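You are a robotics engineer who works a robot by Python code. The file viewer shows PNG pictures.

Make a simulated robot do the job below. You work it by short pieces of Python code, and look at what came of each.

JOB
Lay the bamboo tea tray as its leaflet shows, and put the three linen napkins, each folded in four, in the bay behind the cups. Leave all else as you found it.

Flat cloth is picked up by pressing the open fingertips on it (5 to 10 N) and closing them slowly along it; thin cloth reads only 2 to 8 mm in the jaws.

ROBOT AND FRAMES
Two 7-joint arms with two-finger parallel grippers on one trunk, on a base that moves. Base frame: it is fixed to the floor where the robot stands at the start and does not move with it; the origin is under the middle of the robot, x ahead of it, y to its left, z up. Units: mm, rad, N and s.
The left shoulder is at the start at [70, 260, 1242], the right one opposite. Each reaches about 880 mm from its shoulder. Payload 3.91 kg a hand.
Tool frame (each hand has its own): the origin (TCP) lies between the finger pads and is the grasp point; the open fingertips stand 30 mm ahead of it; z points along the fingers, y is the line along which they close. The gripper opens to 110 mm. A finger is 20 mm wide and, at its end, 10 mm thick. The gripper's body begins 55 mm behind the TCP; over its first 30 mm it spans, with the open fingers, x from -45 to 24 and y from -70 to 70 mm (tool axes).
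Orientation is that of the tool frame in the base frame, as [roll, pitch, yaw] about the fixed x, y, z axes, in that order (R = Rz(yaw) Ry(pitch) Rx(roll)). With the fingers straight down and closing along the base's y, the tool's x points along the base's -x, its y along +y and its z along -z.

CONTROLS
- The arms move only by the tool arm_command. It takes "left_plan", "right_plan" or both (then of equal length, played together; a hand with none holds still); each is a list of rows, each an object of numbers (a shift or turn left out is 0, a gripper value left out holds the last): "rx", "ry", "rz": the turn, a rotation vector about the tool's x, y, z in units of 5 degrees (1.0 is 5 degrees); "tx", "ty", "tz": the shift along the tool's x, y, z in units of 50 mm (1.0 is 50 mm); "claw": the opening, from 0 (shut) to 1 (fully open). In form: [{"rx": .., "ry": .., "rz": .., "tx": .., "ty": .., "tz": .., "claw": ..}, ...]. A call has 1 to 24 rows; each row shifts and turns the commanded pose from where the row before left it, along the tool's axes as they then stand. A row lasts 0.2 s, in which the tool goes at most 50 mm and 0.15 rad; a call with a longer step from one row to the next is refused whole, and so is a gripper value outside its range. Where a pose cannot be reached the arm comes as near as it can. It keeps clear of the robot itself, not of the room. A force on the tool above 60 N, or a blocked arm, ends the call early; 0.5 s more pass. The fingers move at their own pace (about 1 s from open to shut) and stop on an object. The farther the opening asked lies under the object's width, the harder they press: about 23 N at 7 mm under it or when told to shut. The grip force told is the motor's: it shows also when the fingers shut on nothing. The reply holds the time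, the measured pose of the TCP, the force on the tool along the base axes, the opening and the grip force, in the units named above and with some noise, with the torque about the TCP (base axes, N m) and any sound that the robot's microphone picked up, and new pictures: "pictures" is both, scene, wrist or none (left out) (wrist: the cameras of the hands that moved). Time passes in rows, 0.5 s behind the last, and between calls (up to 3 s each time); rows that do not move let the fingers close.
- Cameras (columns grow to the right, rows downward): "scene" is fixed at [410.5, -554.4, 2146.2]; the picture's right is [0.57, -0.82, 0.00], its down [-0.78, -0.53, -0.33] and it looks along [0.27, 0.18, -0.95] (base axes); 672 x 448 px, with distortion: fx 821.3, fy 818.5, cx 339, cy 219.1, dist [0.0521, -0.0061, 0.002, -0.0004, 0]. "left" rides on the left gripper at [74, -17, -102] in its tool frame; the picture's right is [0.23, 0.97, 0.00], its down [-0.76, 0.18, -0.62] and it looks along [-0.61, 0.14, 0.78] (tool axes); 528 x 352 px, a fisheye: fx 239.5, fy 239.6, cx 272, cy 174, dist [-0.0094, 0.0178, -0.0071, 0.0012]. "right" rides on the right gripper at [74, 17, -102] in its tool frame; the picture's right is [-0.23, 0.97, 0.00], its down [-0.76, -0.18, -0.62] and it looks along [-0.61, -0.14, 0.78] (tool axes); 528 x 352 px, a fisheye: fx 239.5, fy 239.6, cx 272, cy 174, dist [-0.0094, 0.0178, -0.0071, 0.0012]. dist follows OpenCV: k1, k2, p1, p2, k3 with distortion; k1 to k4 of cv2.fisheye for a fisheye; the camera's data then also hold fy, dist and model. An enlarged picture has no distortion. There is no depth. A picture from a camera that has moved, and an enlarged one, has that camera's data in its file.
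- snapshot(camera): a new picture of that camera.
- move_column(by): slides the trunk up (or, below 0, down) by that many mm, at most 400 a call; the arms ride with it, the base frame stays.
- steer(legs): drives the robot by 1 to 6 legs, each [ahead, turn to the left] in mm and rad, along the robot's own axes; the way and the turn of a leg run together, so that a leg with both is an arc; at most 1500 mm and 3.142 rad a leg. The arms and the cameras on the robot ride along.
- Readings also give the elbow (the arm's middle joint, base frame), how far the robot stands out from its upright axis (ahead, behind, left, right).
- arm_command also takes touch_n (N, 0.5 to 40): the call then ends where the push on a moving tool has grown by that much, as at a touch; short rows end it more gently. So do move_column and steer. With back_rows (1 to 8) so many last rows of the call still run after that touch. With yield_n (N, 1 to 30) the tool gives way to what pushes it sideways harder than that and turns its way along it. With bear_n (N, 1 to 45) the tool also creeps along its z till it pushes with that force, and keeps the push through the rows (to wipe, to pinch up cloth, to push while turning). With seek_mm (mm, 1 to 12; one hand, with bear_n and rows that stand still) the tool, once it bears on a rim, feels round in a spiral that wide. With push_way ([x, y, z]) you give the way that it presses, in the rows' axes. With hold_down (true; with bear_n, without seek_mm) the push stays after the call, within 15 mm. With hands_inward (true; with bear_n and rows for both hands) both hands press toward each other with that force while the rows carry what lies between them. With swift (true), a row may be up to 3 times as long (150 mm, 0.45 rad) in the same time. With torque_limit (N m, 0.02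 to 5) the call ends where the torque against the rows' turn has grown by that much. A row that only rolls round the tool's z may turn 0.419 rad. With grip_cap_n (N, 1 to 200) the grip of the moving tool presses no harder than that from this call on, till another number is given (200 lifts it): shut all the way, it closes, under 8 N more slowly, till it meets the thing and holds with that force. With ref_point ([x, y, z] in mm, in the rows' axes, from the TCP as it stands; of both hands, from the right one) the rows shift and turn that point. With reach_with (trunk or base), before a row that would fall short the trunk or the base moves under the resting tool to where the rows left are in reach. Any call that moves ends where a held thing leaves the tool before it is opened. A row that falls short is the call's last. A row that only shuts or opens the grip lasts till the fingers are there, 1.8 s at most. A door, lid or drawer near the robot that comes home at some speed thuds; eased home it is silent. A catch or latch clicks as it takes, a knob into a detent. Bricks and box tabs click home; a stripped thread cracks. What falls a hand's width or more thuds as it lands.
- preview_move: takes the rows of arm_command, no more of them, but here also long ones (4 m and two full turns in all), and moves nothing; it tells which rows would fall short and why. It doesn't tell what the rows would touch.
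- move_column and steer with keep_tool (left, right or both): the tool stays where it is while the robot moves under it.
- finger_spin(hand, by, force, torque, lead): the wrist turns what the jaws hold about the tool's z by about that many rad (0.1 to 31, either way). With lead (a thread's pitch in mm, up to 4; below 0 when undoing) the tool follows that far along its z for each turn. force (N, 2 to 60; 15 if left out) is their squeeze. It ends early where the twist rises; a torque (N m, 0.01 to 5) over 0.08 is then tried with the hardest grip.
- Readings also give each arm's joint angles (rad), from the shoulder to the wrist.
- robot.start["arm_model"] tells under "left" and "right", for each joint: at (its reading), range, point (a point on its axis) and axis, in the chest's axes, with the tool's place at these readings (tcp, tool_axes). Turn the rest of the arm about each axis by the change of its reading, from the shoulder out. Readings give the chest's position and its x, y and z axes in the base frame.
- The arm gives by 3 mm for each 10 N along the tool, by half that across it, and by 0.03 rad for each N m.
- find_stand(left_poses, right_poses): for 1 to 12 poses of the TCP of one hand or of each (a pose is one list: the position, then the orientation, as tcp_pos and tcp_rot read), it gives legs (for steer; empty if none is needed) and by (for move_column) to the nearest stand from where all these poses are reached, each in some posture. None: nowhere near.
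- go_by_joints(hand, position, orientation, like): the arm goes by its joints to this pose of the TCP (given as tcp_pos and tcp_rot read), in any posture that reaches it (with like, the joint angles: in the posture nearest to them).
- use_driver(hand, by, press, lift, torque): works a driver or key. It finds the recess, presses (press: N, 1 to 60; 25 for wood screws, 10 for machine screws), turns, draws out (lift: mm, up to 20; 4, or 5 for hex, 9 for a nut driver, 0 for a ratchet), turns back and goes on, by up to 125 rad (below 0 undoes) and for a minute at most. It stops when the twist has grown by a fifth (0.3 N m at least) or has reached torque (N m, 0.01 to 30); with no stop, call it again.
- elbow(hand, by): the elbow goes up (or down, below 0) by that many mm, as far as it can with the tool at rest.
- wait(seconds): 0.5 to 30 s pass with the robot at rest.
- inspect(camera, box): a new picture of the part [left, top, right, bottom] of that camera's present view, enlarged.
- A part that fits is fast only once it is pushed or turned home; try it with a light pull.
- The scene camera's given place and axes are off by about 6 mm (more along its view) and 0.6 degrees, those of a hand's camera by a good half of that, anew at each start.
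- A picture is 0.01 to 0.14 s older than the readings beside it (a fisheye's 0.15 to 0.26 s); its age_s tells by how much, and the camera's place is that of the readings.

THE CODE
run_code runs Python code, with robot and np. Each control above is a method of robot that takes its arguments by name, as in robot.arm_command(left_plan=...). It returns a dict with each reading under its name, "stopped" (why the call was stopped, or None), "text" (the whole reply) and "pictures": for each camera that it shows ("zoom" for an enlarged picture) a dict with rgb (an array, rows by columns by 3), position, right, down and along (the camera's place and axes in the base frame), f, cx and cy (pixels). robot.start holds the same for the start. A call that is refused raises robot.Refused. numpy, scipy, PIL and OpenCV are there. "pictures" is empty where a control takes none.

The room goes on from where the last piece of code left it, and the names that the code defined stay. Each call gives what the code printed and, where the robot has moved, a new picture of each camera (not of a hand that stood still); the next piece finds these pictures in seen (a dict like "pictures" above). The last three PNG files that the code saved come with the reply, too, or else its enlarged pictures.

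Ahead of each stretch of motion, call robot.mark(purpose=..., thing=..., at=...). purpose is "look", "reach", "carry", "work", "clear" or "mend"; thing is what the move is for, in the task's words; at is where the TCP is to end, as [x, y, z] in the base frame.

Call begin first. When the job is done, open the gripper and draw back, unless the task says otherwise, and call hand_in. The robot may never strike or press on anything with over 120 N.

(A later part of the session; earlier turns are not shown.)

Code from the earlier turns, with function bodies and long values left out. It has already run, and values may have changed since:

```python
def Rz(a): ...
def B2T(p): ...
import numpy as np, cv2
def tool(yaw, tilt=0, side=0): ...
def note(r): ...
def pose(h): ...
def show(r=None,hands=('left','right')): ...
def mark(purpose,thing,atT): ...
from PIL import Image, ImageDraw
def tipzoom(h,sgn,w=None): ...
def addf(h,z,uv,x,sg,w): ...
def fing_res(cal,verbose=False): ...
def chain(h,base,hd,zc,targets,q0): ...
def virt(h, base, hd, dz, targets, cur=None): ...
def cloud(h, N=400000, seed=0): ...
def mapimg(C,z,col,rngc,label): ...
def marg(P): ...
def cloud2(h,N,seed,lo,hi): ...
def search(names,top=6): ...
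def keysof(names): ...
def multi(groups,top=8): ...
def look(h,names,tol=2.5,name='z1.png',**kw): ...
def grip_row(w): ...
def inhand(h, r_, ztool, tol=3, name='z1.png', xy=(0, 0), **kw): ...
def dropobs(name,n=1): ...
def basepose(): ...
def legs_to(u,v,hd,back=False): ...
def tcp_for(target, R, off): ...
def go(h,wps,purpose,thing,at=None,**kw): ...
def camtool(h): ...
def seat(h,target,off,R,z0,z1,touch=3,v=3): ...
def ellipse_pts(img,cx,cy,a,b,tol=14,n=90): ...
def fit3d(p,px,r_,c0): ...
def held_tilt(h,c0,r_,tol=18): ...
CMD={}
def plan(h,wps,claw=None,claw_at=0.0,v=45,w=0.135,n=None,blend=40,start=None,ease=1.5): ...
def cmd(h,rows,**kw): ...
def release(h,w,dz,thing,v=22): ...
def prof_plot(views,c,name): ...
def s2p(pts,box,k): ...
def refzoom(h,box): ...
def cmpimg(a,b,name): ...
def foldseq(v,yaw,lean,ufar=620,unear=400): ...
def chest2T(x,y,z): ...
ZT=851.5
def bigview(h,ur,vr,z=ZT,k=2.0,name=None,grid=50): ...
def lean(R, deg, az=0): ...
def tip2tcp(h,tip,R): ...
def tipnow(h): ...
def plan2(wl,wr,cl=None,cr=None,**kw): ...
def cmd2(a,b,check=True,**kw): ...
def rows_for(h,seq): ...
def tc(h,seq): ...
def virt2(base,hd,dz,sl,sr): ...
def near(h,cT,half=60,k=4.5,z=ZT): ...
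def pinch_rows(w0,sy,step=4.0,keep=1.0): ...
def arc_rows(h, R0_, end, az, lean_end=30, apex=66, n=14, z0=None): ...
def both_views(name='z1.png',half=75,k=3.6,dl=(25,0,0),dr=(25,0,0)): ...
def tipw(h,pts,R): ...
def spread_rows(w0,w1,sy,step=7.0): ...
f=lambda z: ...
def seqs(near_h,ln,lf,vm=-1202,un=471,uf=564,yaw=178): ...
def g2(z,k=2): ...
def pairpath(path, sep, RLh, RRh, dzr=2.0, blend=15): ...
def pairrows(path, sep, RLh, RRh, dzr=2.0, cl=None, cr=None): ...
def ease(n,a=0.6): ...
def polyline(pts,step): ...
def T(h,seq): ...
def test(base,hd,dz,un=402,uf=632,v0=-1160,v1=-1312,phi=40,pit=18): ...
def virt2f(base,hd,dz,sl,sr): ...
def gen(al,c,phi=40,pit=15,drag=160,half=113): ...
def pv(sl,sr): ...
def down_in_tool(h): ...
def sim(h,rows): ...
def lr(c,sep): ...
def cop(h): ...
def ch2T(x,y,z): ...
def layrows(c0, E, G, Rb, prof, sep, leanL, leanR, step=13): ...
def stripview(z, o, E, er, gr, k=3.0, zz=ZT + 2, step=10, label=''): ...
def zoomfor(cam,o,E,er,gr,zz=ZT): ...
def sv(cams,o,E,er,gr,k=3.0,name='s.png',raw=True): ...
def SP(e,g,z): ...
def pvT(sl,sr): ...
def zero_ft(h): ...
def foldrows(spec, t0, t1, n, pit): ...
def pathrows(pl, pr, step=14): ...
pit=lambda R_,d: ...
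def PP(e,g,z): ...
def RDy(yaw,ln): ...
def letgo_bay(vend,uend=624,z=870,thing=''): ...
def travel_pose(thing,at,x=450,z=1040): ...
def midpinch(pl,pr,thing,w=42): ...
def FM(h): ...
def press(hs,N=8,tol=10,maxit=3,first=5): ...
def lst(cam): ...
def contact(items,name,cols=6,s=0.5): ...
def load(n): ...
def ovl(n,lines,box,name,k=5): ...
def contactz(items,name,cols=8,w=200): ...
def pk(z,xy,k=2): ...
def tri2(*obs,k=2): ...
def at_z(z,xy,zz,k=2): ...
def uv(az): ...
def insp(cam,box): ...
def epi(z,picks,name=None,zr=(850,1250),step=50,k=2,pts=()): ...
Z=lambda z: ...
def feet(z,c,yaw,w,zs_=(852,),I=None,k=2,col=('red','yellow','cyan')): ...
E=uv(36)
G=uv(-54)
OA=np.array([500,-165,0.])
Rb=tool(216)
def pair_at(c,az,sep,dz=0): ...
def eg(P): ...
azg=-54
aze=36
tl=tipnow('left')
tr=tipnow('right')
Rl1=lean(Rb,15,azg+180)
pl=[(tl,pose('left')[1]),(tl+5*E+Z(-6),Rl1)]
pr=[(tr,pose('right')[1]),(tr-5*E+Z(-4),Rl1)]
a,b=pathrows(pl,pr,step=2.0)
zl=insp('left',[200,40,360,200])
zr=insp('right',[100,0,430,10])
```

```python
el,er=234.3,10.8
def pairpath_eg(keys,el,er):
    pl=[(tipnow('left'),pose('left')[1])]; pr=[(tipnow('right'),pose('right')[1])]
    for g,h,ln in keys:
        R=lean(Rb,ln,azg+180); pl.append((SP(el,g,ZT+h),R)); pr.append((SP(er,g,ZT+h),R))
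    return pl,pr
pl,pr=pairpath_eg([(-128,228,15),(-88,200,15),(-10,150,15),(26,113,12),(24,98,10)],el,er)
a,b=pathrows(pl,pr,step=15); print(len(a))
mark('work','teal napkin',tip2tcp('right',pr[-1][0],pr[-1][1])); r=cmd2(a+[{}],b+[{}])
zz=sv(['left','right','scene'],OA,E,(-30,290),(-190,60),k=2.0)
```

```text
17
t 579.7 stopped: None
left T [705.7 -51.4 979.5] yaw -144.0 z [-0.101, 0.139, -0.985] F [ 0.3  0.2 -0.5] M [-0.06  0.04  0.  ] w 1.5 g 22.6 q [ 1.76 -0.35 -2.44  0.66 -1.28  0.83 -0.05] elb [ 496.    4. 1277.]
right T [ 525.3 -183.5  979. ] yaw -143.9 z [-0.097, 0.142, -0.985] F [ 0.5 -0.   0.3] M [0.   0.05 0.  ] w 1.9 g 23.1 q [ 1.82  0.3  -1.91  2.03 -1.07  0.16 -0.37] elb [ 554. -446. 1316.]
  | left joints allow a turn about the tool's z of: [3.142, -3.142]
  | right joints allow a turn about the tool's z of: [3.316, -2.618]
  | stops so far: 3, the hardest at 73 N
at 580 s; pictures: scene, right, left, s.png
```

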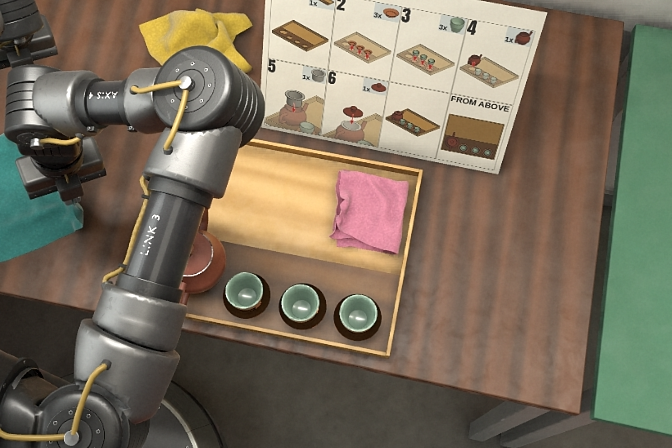

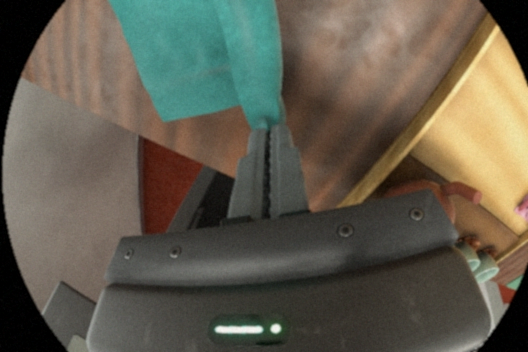

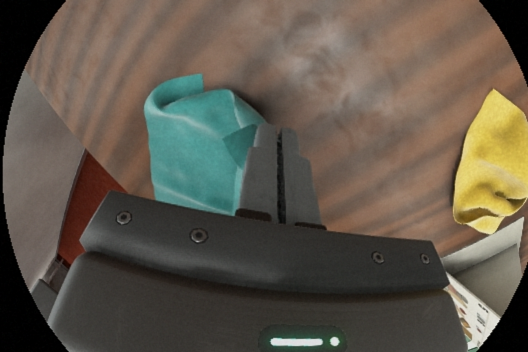

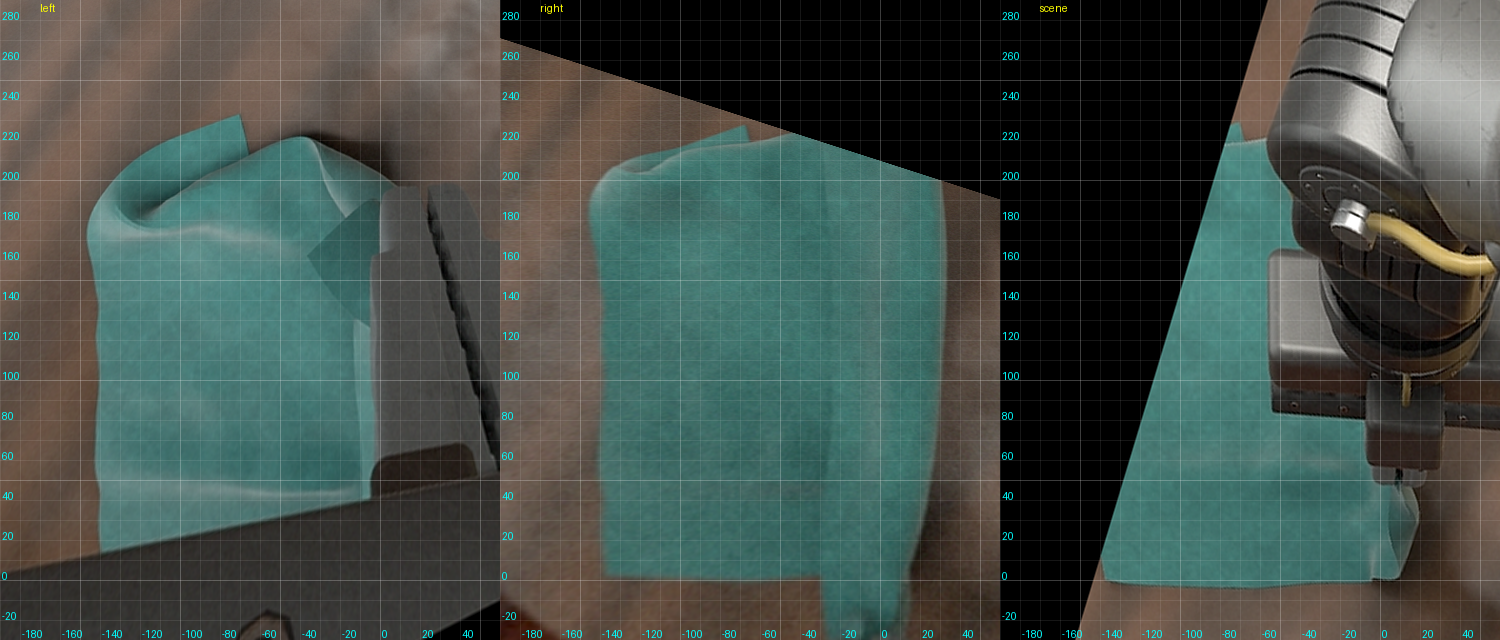

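```python
zl=insp('left',[130,50,280,200]); Image.fromarray(g2(zl)).save('a.png')
```

```text
at 580 s; pictures: a.png
```

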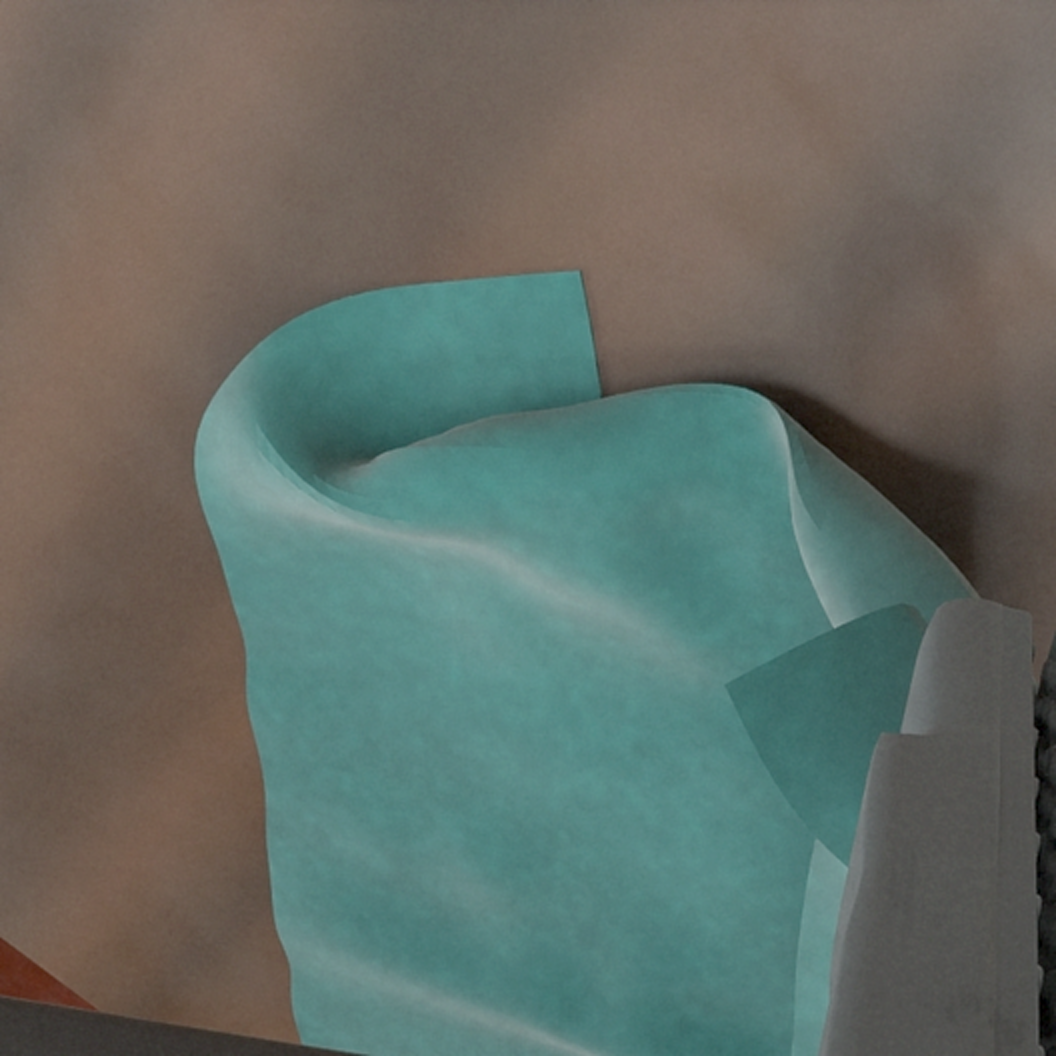

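```python
pl,pr=pairpath_eg([(28,150,3),(45,168,0),(72,150,-3),(98,113,-5),(95,98,-5)],el,er)
a,b=pathrows(pl,pr,step=14); print(len(a),robot.preview_move(left_plan=a,right_plan=b)['text'][:600]); print(pl[-1][0],pr[-1][0])
```

```text
13 every row is in reach
[ 745.39 -104.14  949.5 ] [ 564.58 -235.51  949.5 ]
at 580 s; pictures: scene
```

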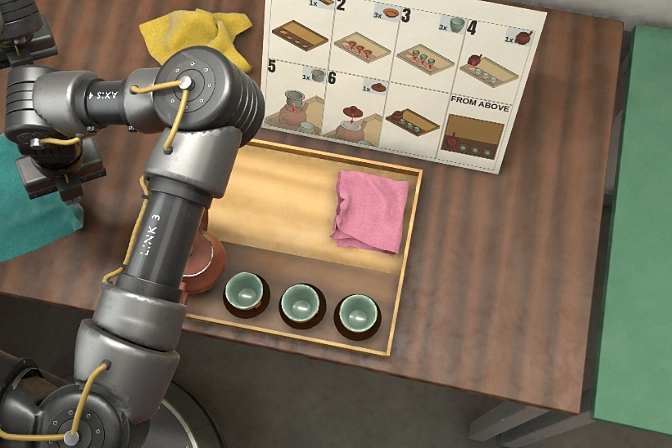

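```python
pl,pr=pairpath_eg([(26,150,3),(40,175,0),(62,160,-2)],el,er)
a,b=pathrows(pl,pr,step=14)
mark('mend','teal napkin',tip2tcp('right',pr[-1][0],pr[-1][1])); r=cmd2(a+[{}],b+[{}])
zz=sv(['left','right','scene'],OA,E,(-30,290),(-130,120),k=2.0,raw=False)
```

```text
t 582.3 stopped: None
left T [ 723.3  -75.2 1040.7] yaw -144.0 z [0.024, -0.028, -0.999] F [ 0.3 -0.  -0.6] M [-0.01  0.05 -0.02] w 1.5 g 23.0 q [ 1.88 -0.2  -2.17  0.86 -1.2   0.65  0.08] elb [ 498.   53. 1332.]
right T [ 544.8 -207.7 1040.2] yaw -144.1 z [0.016, -0.027, -0.999] F [ 0.9  0.3 -0.5] M [-0.    0.14  0.  ] w 1.9 g 23.7 q [ 2.    0.24 -1.91  2.04 -1.21  0.26 -0.33] elb [ 535. -426. 1383.]
  | left joints allow a turn about the tool's z of: [3.491, -3.142]
  | right joints allow a turn about the tool's z of: [3.316, -2.618]
  | stops so far: 3, the hardest at 73 N
at 583 s; pictures: scene, right, left, s.png
```

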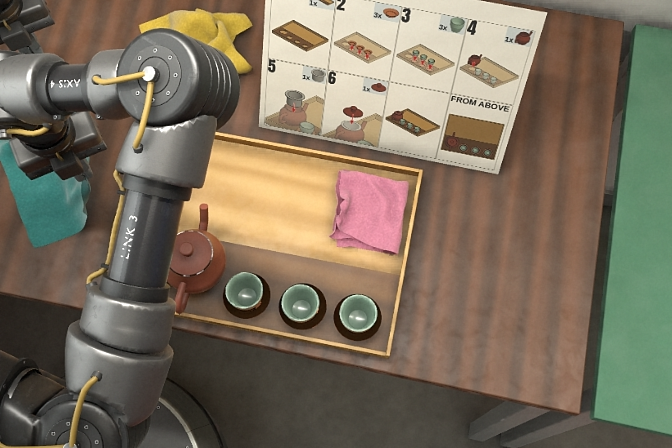

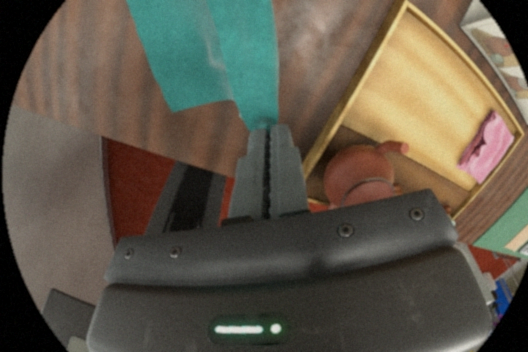

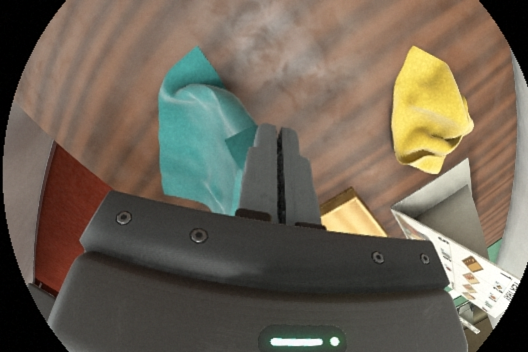

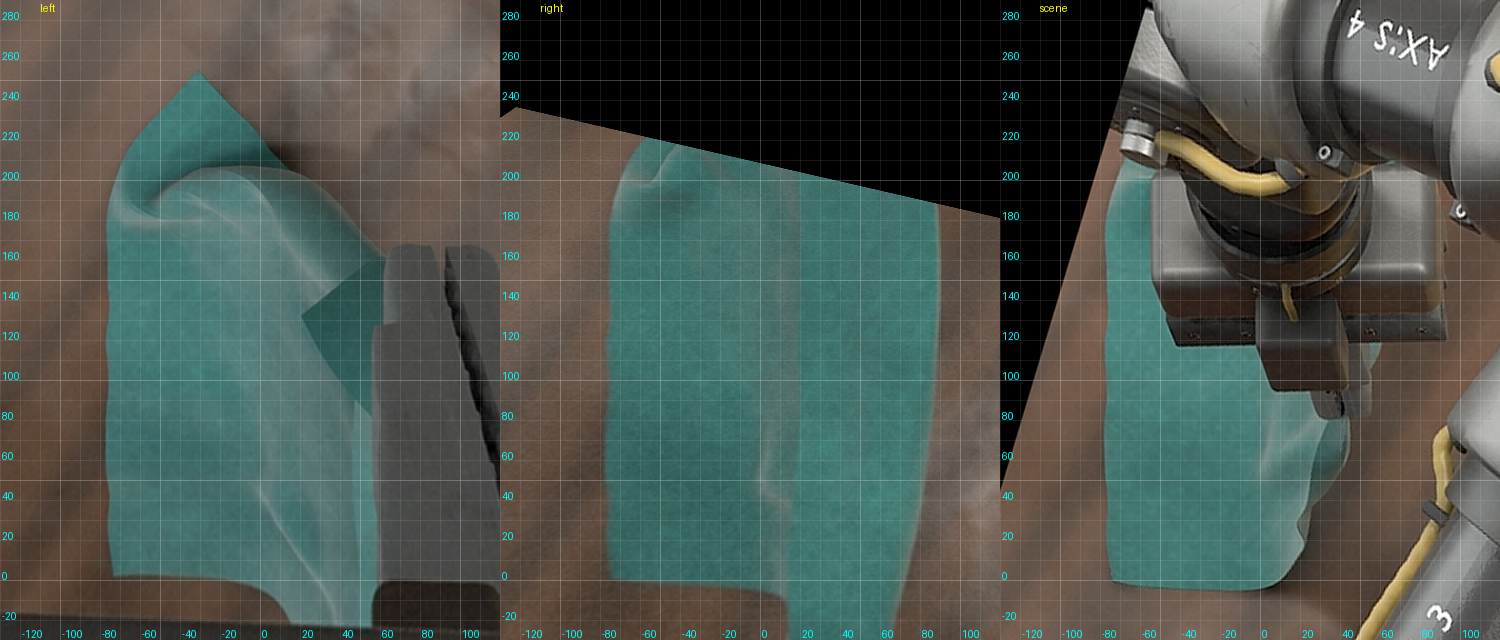

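```python
tl=tipnow('left'); Rl_=pose('left')[1]
F0l=FM('left')[0]@E; F0r=FM('right')[0]@E
rows=rows_for('left',[(tl+E*x,Rl_) for x in np.arange(3,31,3)])
mark('mend','teal napkin',tip2tcp('left',tl+30*E,Rl_)); r=note(robot.arm_command(left_plan=rows+[{},{}],touch_n=1.5)); show(r)
print(eg(tipnow('left')),eg(tipnow('right')),FM('left')[0]@E-F0l,FM('right')[0]@E-F0r)
zz=sv(['left','right','scene'],OA,E,(-30,300),(-130,120),k=2.0,raw=False)
```

```text
t 584.9 stopped: stopped in row 7 (left hand): the force on the tool changed by as much as was asked; the commanded pose now lies on the row's line, as far along as the tool got
left T [ 736.8  -66.2 1040.5] yaw -144.1 z [0.023, -0.028, -0.999] F [-1.2 -0.9 -0.6] M [-0.06  0.07 -0.01] w 1.5 g 22.9 q [ 1.87 -0.23 -2.25  0.76 -1.19  0.73  0.02] elb [ 498.   43. 1324.]
right T [ 545.2 -207.5 1040. ] yaw -144.1 z [0.017, -0.027, -0.999] F [ 1.9  1.  -0.3] M [0.05 0.03 0.  ] w 1.9 g 23.4 q [ 2.    0.24 -1.91  2.04 -1.21  0.26 -0.33] elb [ 535. -426. 1383.]
  | left joints allow a turn about the tool's z of: [3.316, -3.316]
  | stops so far: 3, the hardest at 73 N
  | stopped in row 7 (left hand): the force on the tool changed by as much as was asked; the commanded pose now lies on the row's line, as far along as the tool got
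[ 250.3   61.3 1010.7] [  12.1   61.3 1011. ] -1.7140802535558926 1.2522410791545613
at 585 s; pictures: scene, left, s.png
```

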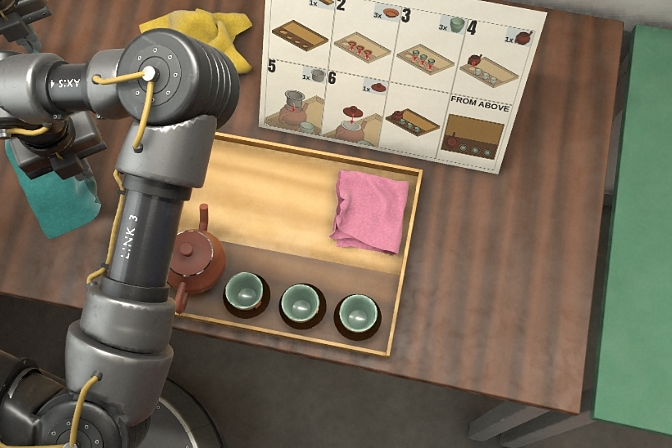

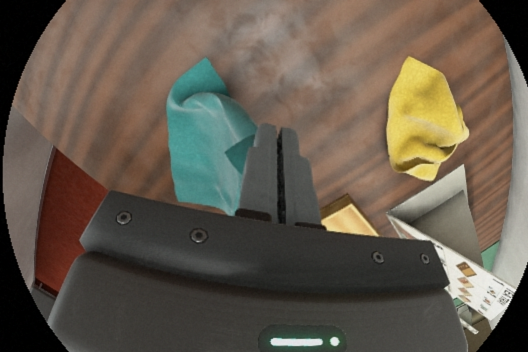

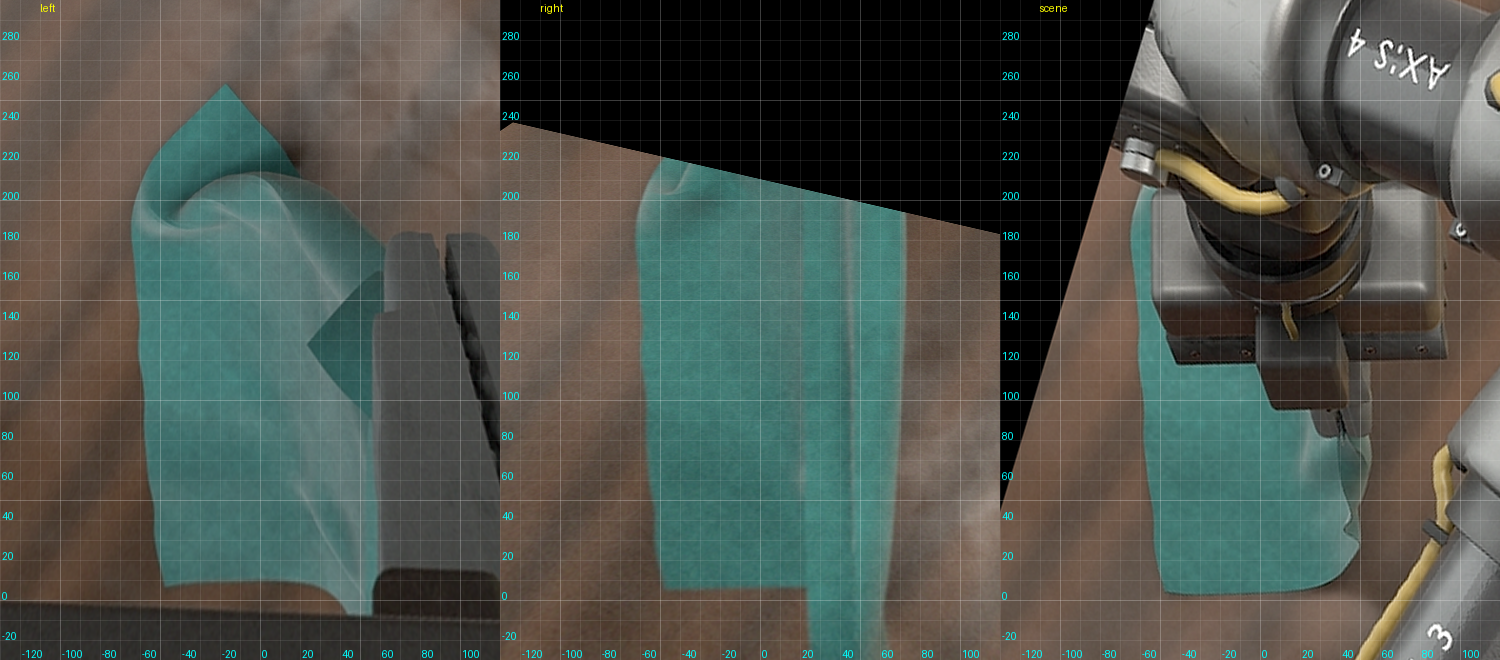

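```python
el,er=248.0,12.0
Rl2=lean(tool(236),10,azg+180); Rr2=lean(Rb,10,azg+180)
pl=[(tipnow('left'),pose('left')[1]),(SP(el,35,ZT+235),tool(222)),(SP(el,-40,ZT+285),tool(230)),(SP(el,-160,ZT+285),Rl2)]
pr=[(tipnow('right'),pose('right')[1]),(SP(er,35,ZT+235),Rb),(SP(er,-40,ZT+285),Rb),(SP(er,-160,ZT+285),Rr2)]
a,b=pathrows(pl,pr,step=20); print(len(a))
mark('mend','teal napkin',tip2tcp('right',pr[-1][0],pr[-1][1])); r=cmd2(a+[{}],b+[{}]); print(eg(tipnow('left')),eg(tipnow('right')))
```

```text
15
t 588.9 stopped: None
left T [ 609.   106.2 1166.3] yaw -123.8 z [-0.099, 0.138, -0.985] F [-1.2 -0.6 -0.4] M [-0.08  0.01 -0.04] w 1.5 g 23.1 q [ 2.3   0.2  -2.26  1.56 -1.3   0.75  0.45] elb [ 423.  200. 1473.]
right T [ 418.9  -33.3 1165.7] yaw -144.2 z [-0.098, 0.139, -0.985] F [ 1.3  0.5 -0.1] M [ 0.04 -0.01 -0.03] w 1.9 g 23.0 q [ 2.2  -0.06 -1.58  1.92 -1.08  0.56  0.07] elb [ 484. -315. 1457.]
  | left joints allow a turn about the tool's z of: [3.491, -2.618]
  | right joints allow a turn about the tool's z of: [2.967, -3.142]
  | stops so far: 3, the hardest at 73 N
[ 248.1 -159.5 1136.9] [  12.4 -159.9 1137.1]
at 589 s; pictures: scene, right, left
```

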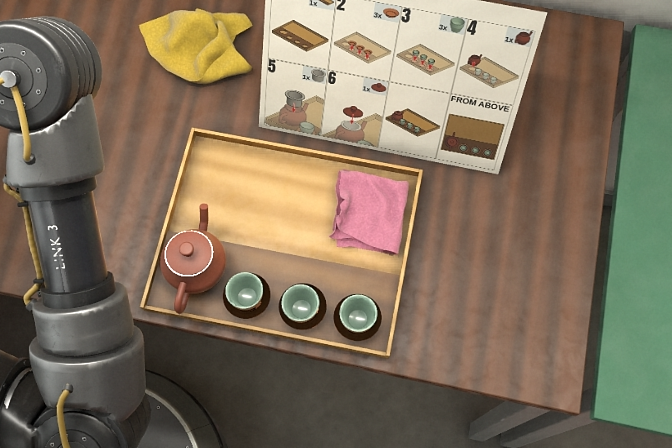

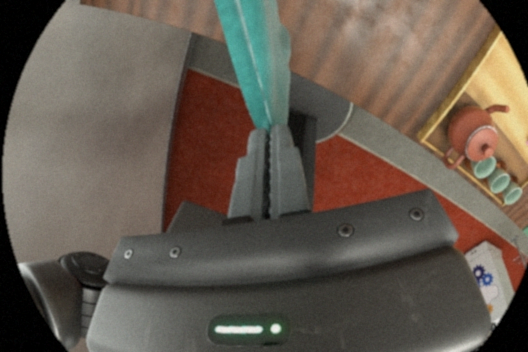

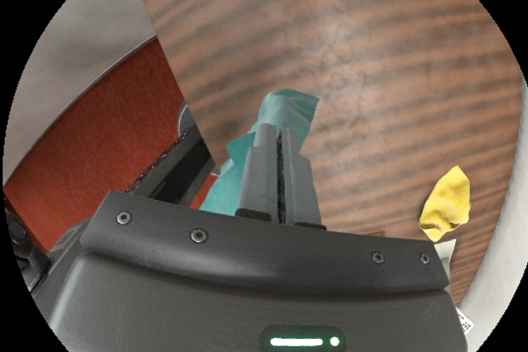

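```python
zl=insp('left',[190,20,380,200]); zr=insp('right',[100,0,430,10]); Image.fromarray(np.hstack([g2(zl,1.5),g2(zr,1.5)])).save('a.png')
```

```text
at 591 s; pictures: a.png
```

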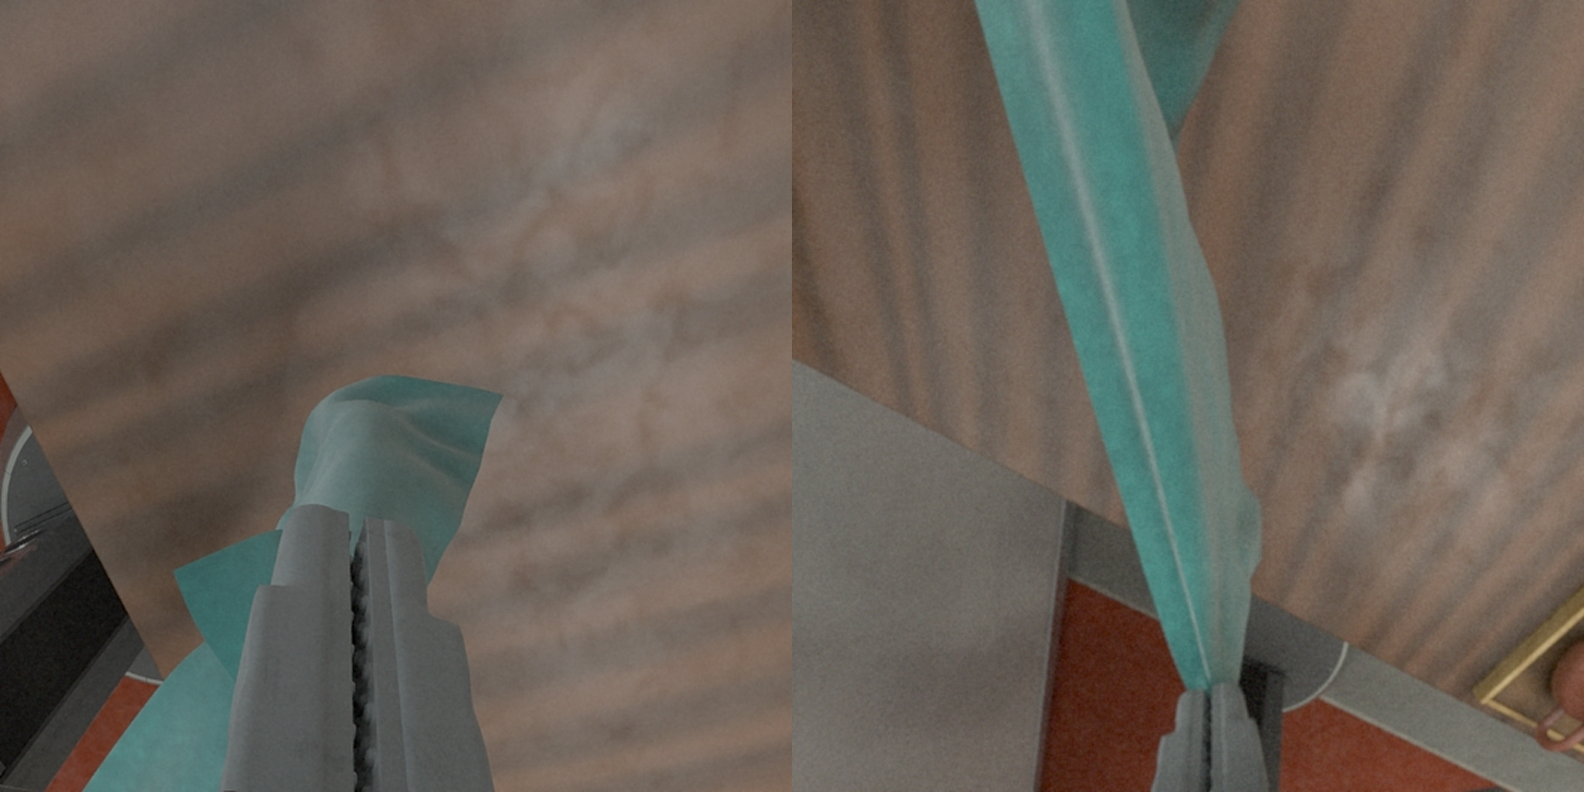

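```python
tl=tipnow('left')
Rl2=lean(lean(tool(188),10,azg+180),10,aze+180)
r=go('left',tipw('left',[SP(246,-160,ZT+285)],Rl2),'mend','teal napkin',tail=[{},{}],w=0.11); print(FM('left')[0]@E,FM('right')[0]@E)
```

```text
rows 12
t 594.2 stopped: None
left T [ 611.8  108.7 1165.4] yaw -173.2 z [-0.248, 0.042, -0.968] F [-0.8 -0.1 -0.6] M [-0.11  0.04  0.04] w 1.5 g 22.5 q [ 2.3   0.14 -2.43  1.43 -1.21  1.01 -0.52] elb [ 429.  179. 1472.]
  | left joints allow a turn about the tool's z of: [2.618, -3.491]
  | stops so far: 3, the hardest at 73 N
-0.7006258018268374 1.9723028616570755
at 594 s; pictures: scene, left
```

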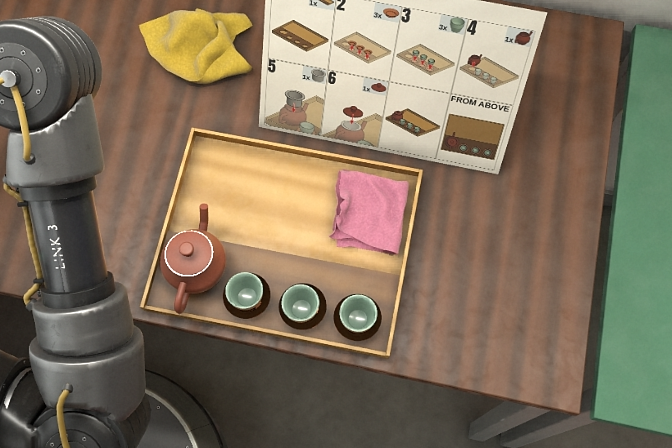

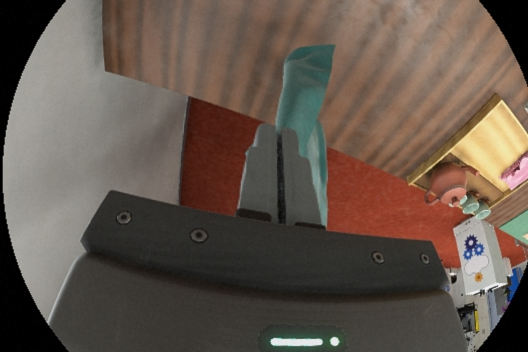

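```python
zl=insp('left',[190,20,400,220]); zr=insp('right',[100,0,430,10]); Image.fromarray(np.hstack([g2(zl,1.5),g2(zr,1.5)])).save('a.png')
```

```text
at 594 s; pictures: a.png
```

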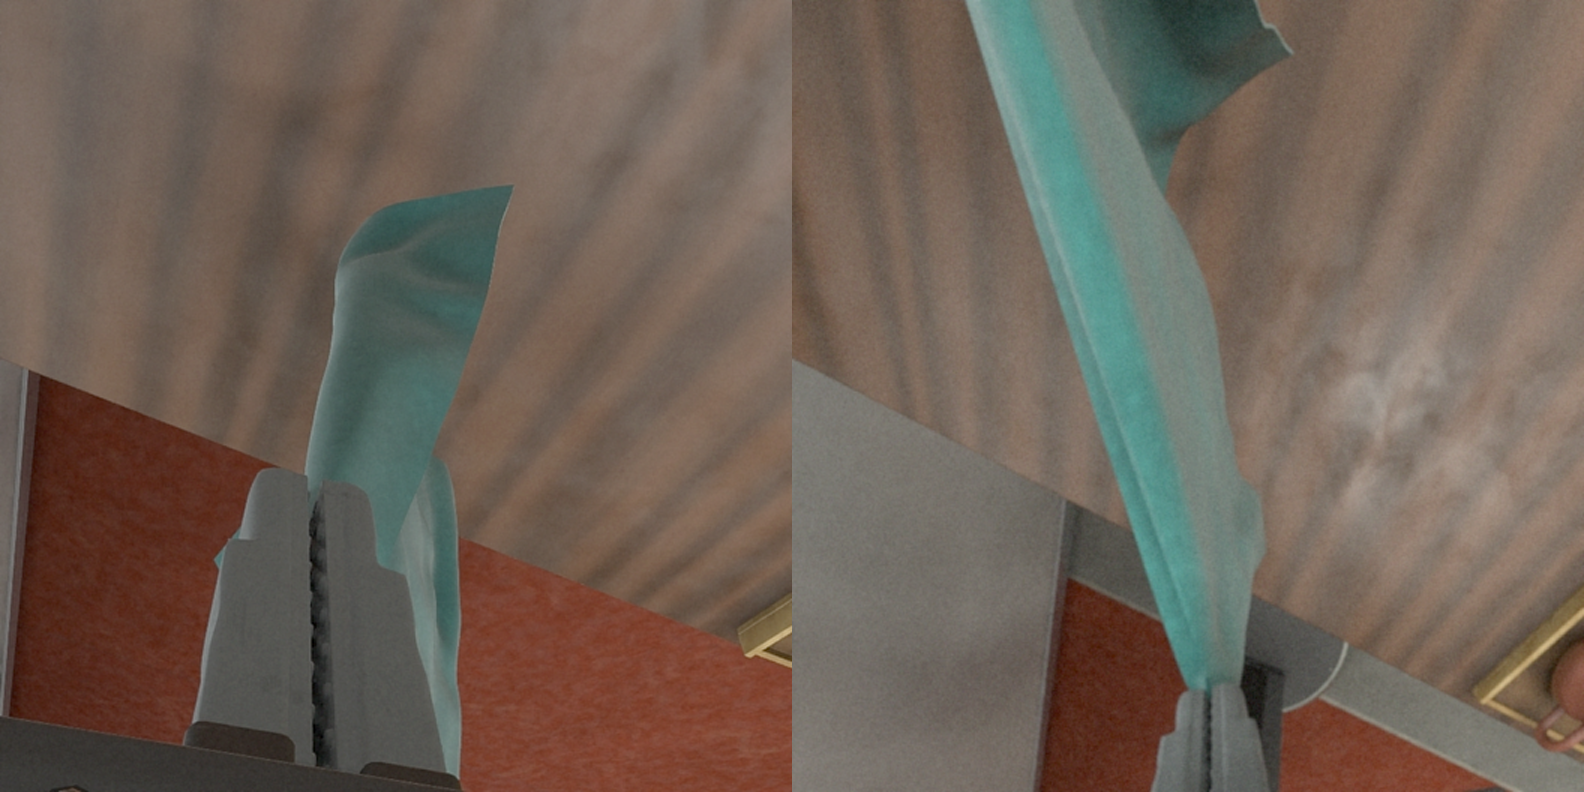

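```python
el,er=276.0,42.0
keys=[(30,285),(52,262),(-15,220),(-110,160),(-155,113),(-195,60),(-220,12)]
yl=[205,205,205,203,200,197,195]
pl=[(tipnow('left'),pose('left')[1])]+[(SP(el,g,ZT+h),lean(tool(y),8 if i<2 else 4,azg)) for i,((g,h),y) in enumerate(zip(keys,yl))]
pr=[(tipnow('right'),pose('right')[1])]+[(SP(er,g,ZT+h),lean(Rb,8 if i<2 else 4,azg)) for i,(g,h) in enumerate(keys)]
a,b=pathrows(pl,pr,step=26); print(len(a),robot.preview_move(left_plan=a,right_plan=b)['text'][:600]); print(np.linalg.norm(sim('left',a)-sim('right',b),axis=1).round())
```

```text
24 right hand would fall short: row 21, 22, 23, 24 (row 21: joint 2, 5 at its end (1 is at the shoulder); short by 7.0 mm and 0.0 rad; no clear posture reaches the last pose from here; it does with the tool turned by [0.14, 0.227, 0.0] rad about the base axes; with reach_with the robot looks for a place from which the rows are in reach)
[234. 234. 234. 234. 234. 234. 234. 234. 234. 234. 234. 234. 234. 234. 234. 234. 234. 234. 234. 234. 234. 234. 234. 234.]
at 594 s; pictures: scene
```

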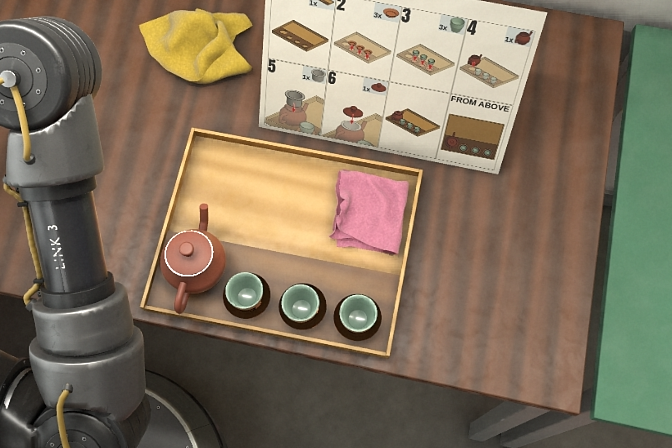

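```python
keys=[(50,285),(75,262),(10,220),(-85,160),(-130,113),(-170,60),(-196,12)]
lr_=[0,0,0,3,6,9,12]
pl=[(tipnow('left'),pose('left')[1])]+[(SP(el,g,ZT+h),lean(tool(y),10 if i<2 else 4,azg)) for i,((g,h),y) in enumerate(zip(keys,yl))]
pr=[(tipnow('right'),pose('right')[1])]+[(SP(er,g,ZT+h),lean(Rb,lr_[i],azg+180)) for i,(g,h) in enumerate(keys)]
a,b=pathrows(pl,pr,step=28); t=robot.preview_move(left_plan=a,right_plan=b)['text']; print(len(a),t[:600])
if 'every row' in t:
    a,b=pathrows(pl,pr,step=18); print(len(a)); n=16
    mark('work','teal napkin',tip2tcp('right',pr[-1][0],pr[-1][1])); r=cmd2(a[:n],b[:n],check=False)
    ra,rb=a[n:],b[n:]
    zl=insp('left',[150,0,400,220]); Image.fromarray(g2(zl,1.5)).save('a.png'); print(eg(tipnow('left')))
```

```text
23 every row is in reach
35
t 598.5 stopped: None
left T [ 746.2  -37.4 1126.2] yaw -155.6 z [0.084, -0.109, -0.99] F [ 0.1 -0.6 -0.8] M [ 0.06  0.05 -0.02] w 1.5 g 23.1 q [ 2.05 -0.11 -2.25  0.91 -1.08  0.81 -0.12] elb [ 483.   87. 1389.]
right T [ 560.3 -178.3 1122.9] yaw -144.0 z [-0.008, 0.002, -1.0] F [1. 0. 0.] M [ 0.05  0.1  -0.01] w 2.0 g 22.4 q [ 2.18  0.19 -1.91  1.89 -1.17  0.51 -0.41] elb [ 503. -412. 1444.]
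  | left joints allow a turn about the tool's z of: [3.142, -3.491]
  | right joints allow a turn about the tool's z of: [3.316, -2.618]
  | stops so far: 3, the hardest at 73 N
[ 274.8   46.6 1096.6]
at 599 s; pictures: scene, right, left, a.png
```

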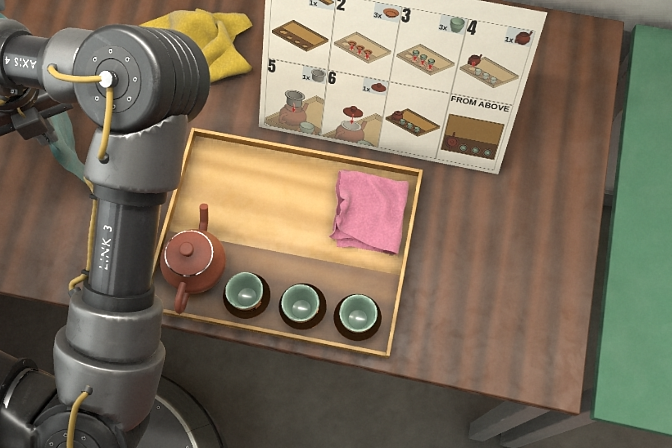

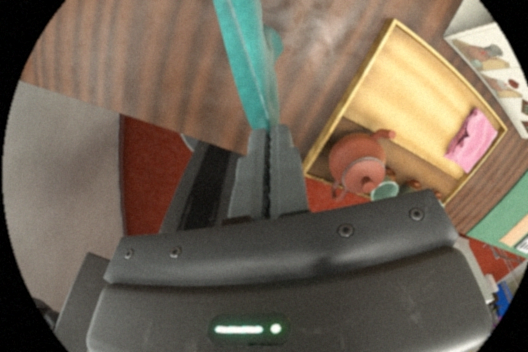

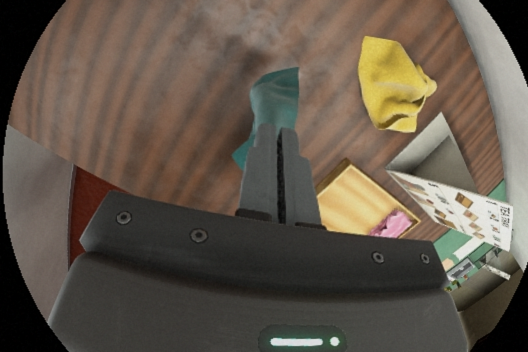

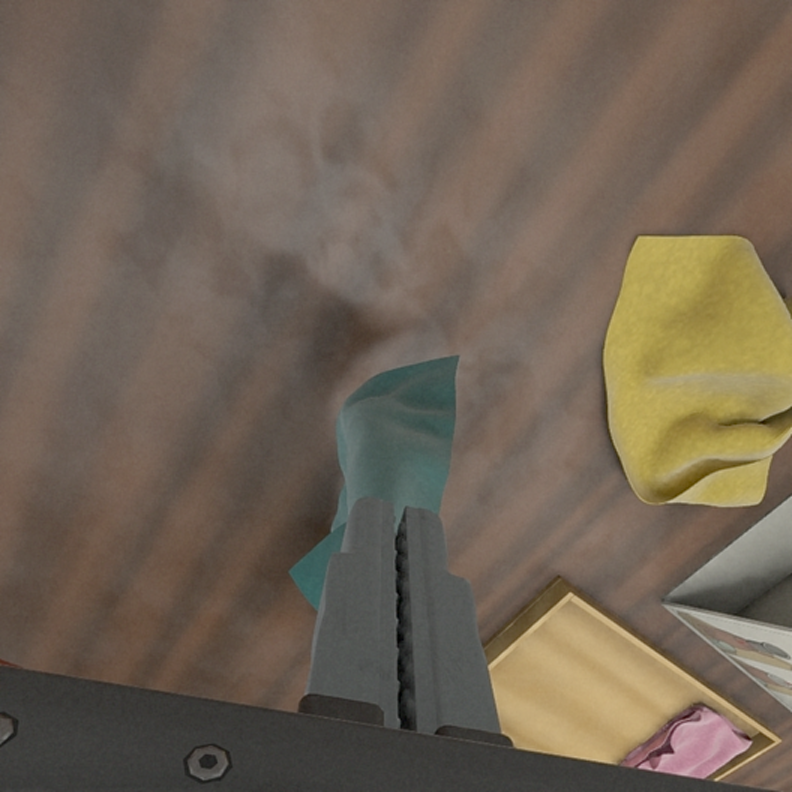

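```python
r=cmd2(ra+[{}],rb+[{}],check=False); print(eg(tipnow('left')),eg(tipnow('right')))
zz=sv(['left','right','scene'],OA,E,(0,340),(-240,100),k=1.55,raw=False)
```

```text
t 604.2 stopped: None
left T [606.  156.9 893. ] yaw -165.1 z [0.046, -0.064, -0.997] F [-0.4 -0.7 -0.3] M [-0.    0.07  0.01] w 1.5 g 22.7 q [ 1.74  0.54 -2.18  1.71 -0.96  0.07 -0.26] elb [ 455.  325. 1275.]
right T [420.1  13.4 891.5] yaw -143.8 z [-0.128, 0.172, -0.977] F [1.3 0.3 0.4] M [0.03 0.04 0.  ] w 2.0 g 23.0 q [ 1.65 -0.28 -1.99  1.72 -0.92  0.04 -0.11] elb [ 527. -232. 1252.]
  | left joints allow a turn about the tool's z of: [2.793, -3.316]
  | right joints allow a turn about the tool's z of: [3.316, -2.967]
  | stops so far: 3, the hardest at 73 N
[ 275.5 -194.9  863.2] [  40.6 -198.4  863.2]
at 604 s; pictures: scene, right, left, s.png
```

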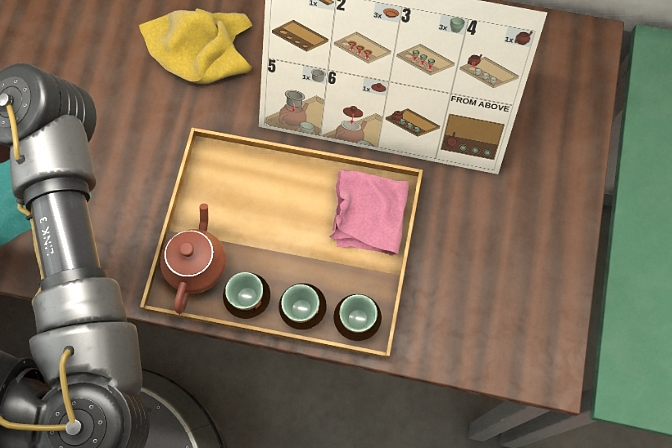

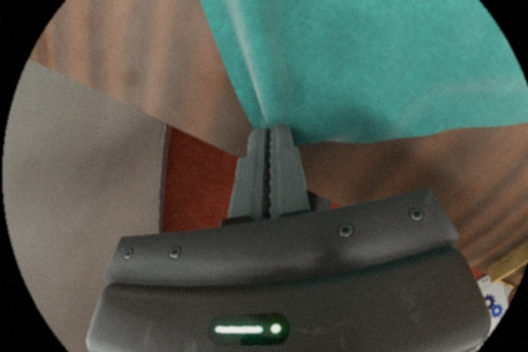

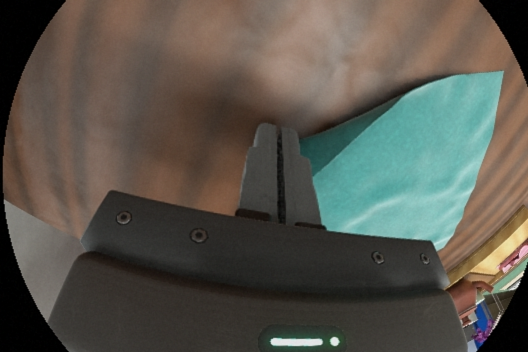

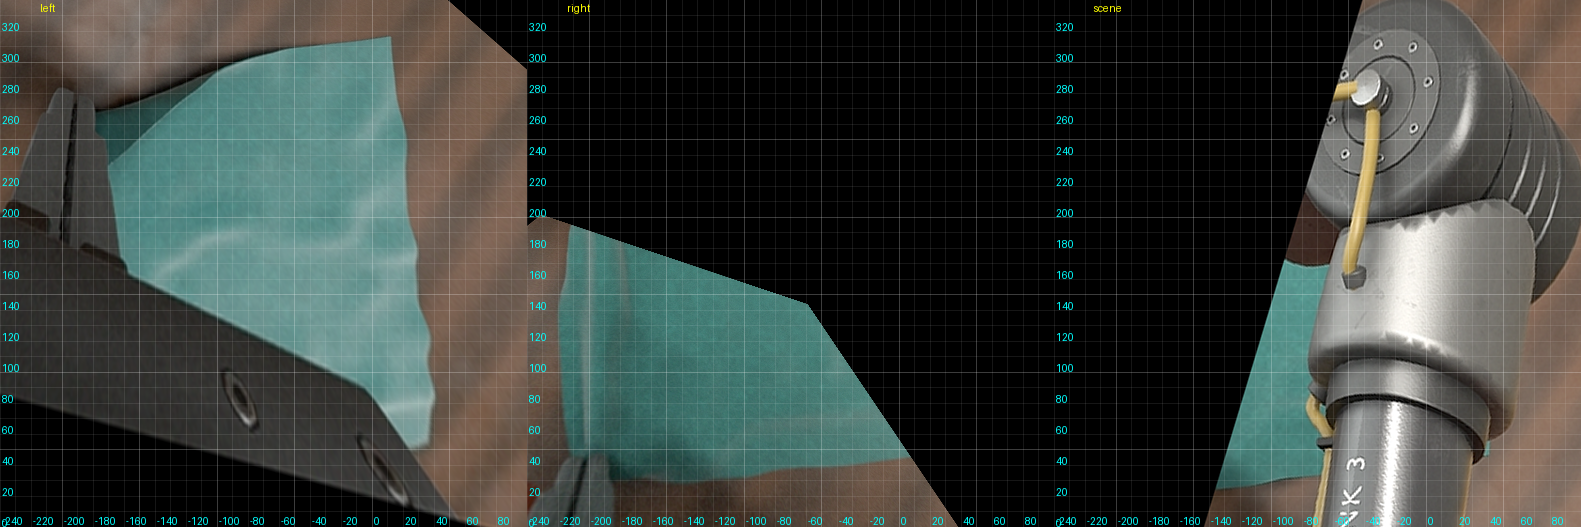

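```python
tl=tipnow('left'); tr=tipnow('right')
mark('clear','teal napkin',tip2tcp('right',tr+Z(40),pose('right')[1]))
op=[dict(tz=0.08,ty=-0.06,claw=8/110),dict(ty=-0.1,claw=17/110),dict(ty=-0.1,claw=27/110),dict(tz=-0.1,ty=-0.06),dict(tz=-0.3,ty=-0.06)]
r=note(robot.arm_command(left_plan=op,right_plan=op)); CMD.clear()
Rp=tool(221); tl=tipnow('left'); tr=tipnow('right')
wl=[(tip2tcp('left',tl+Z(45),pose('left')[1]),None,30),(tip2tcp('left',SP(292,-112,965),Rp),Rp)]
wr=[(tip2tcp('right',tr+Z(45),pose('right')[1]),None,30),(tip2tcp('right',SP(46,-95,965),Rp),Rp)]
a,b=plan2(wl,wr,cl=42,cr=42,v=35,claw_at=0.4)
mark('reach','teal napkin',SP(46,-95,882)); r=cmd2(a,b)
zz=sv(['left','right'],OA,E,(0,350),(-270,70),k=2.3,raw=False)
```

```text
t 607.5 stopped: None
left T [669.1  96.3 995.3] yaw -139.2 z [0.0, 0.008, -1.0] F [ 0.2  0.1 -0.5] M [-0.03  0.03 -0.01] w 42.4 g 0.1 q [ 1.86  0.29 -2.08  1.42 -1.2   0.33  0.17] elb [ 486.  237. 1329.]
right T [480.8 -61.8 994.5] yaw -139.2 z [-0.005, 0.0, -1.0] F [ 0.6 -0.2 -0.2] M [ 0.02  0.08 -0.01] w 42.4 g 0.1 q [ 1.93 -0.16 -1.92  1.86 -1.09  0.24 -0.17] elb [ 525. -276. 1358.]
  | left joints allow a turn about the tool's z of: [3.316, -2.793]
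  | right joints allow a turn about the tool's z of: [3.142, -2.967]
  | stops so far: 3, the hardest at 73 N
at 608 s; pictures: scene, right, left, s.png
```

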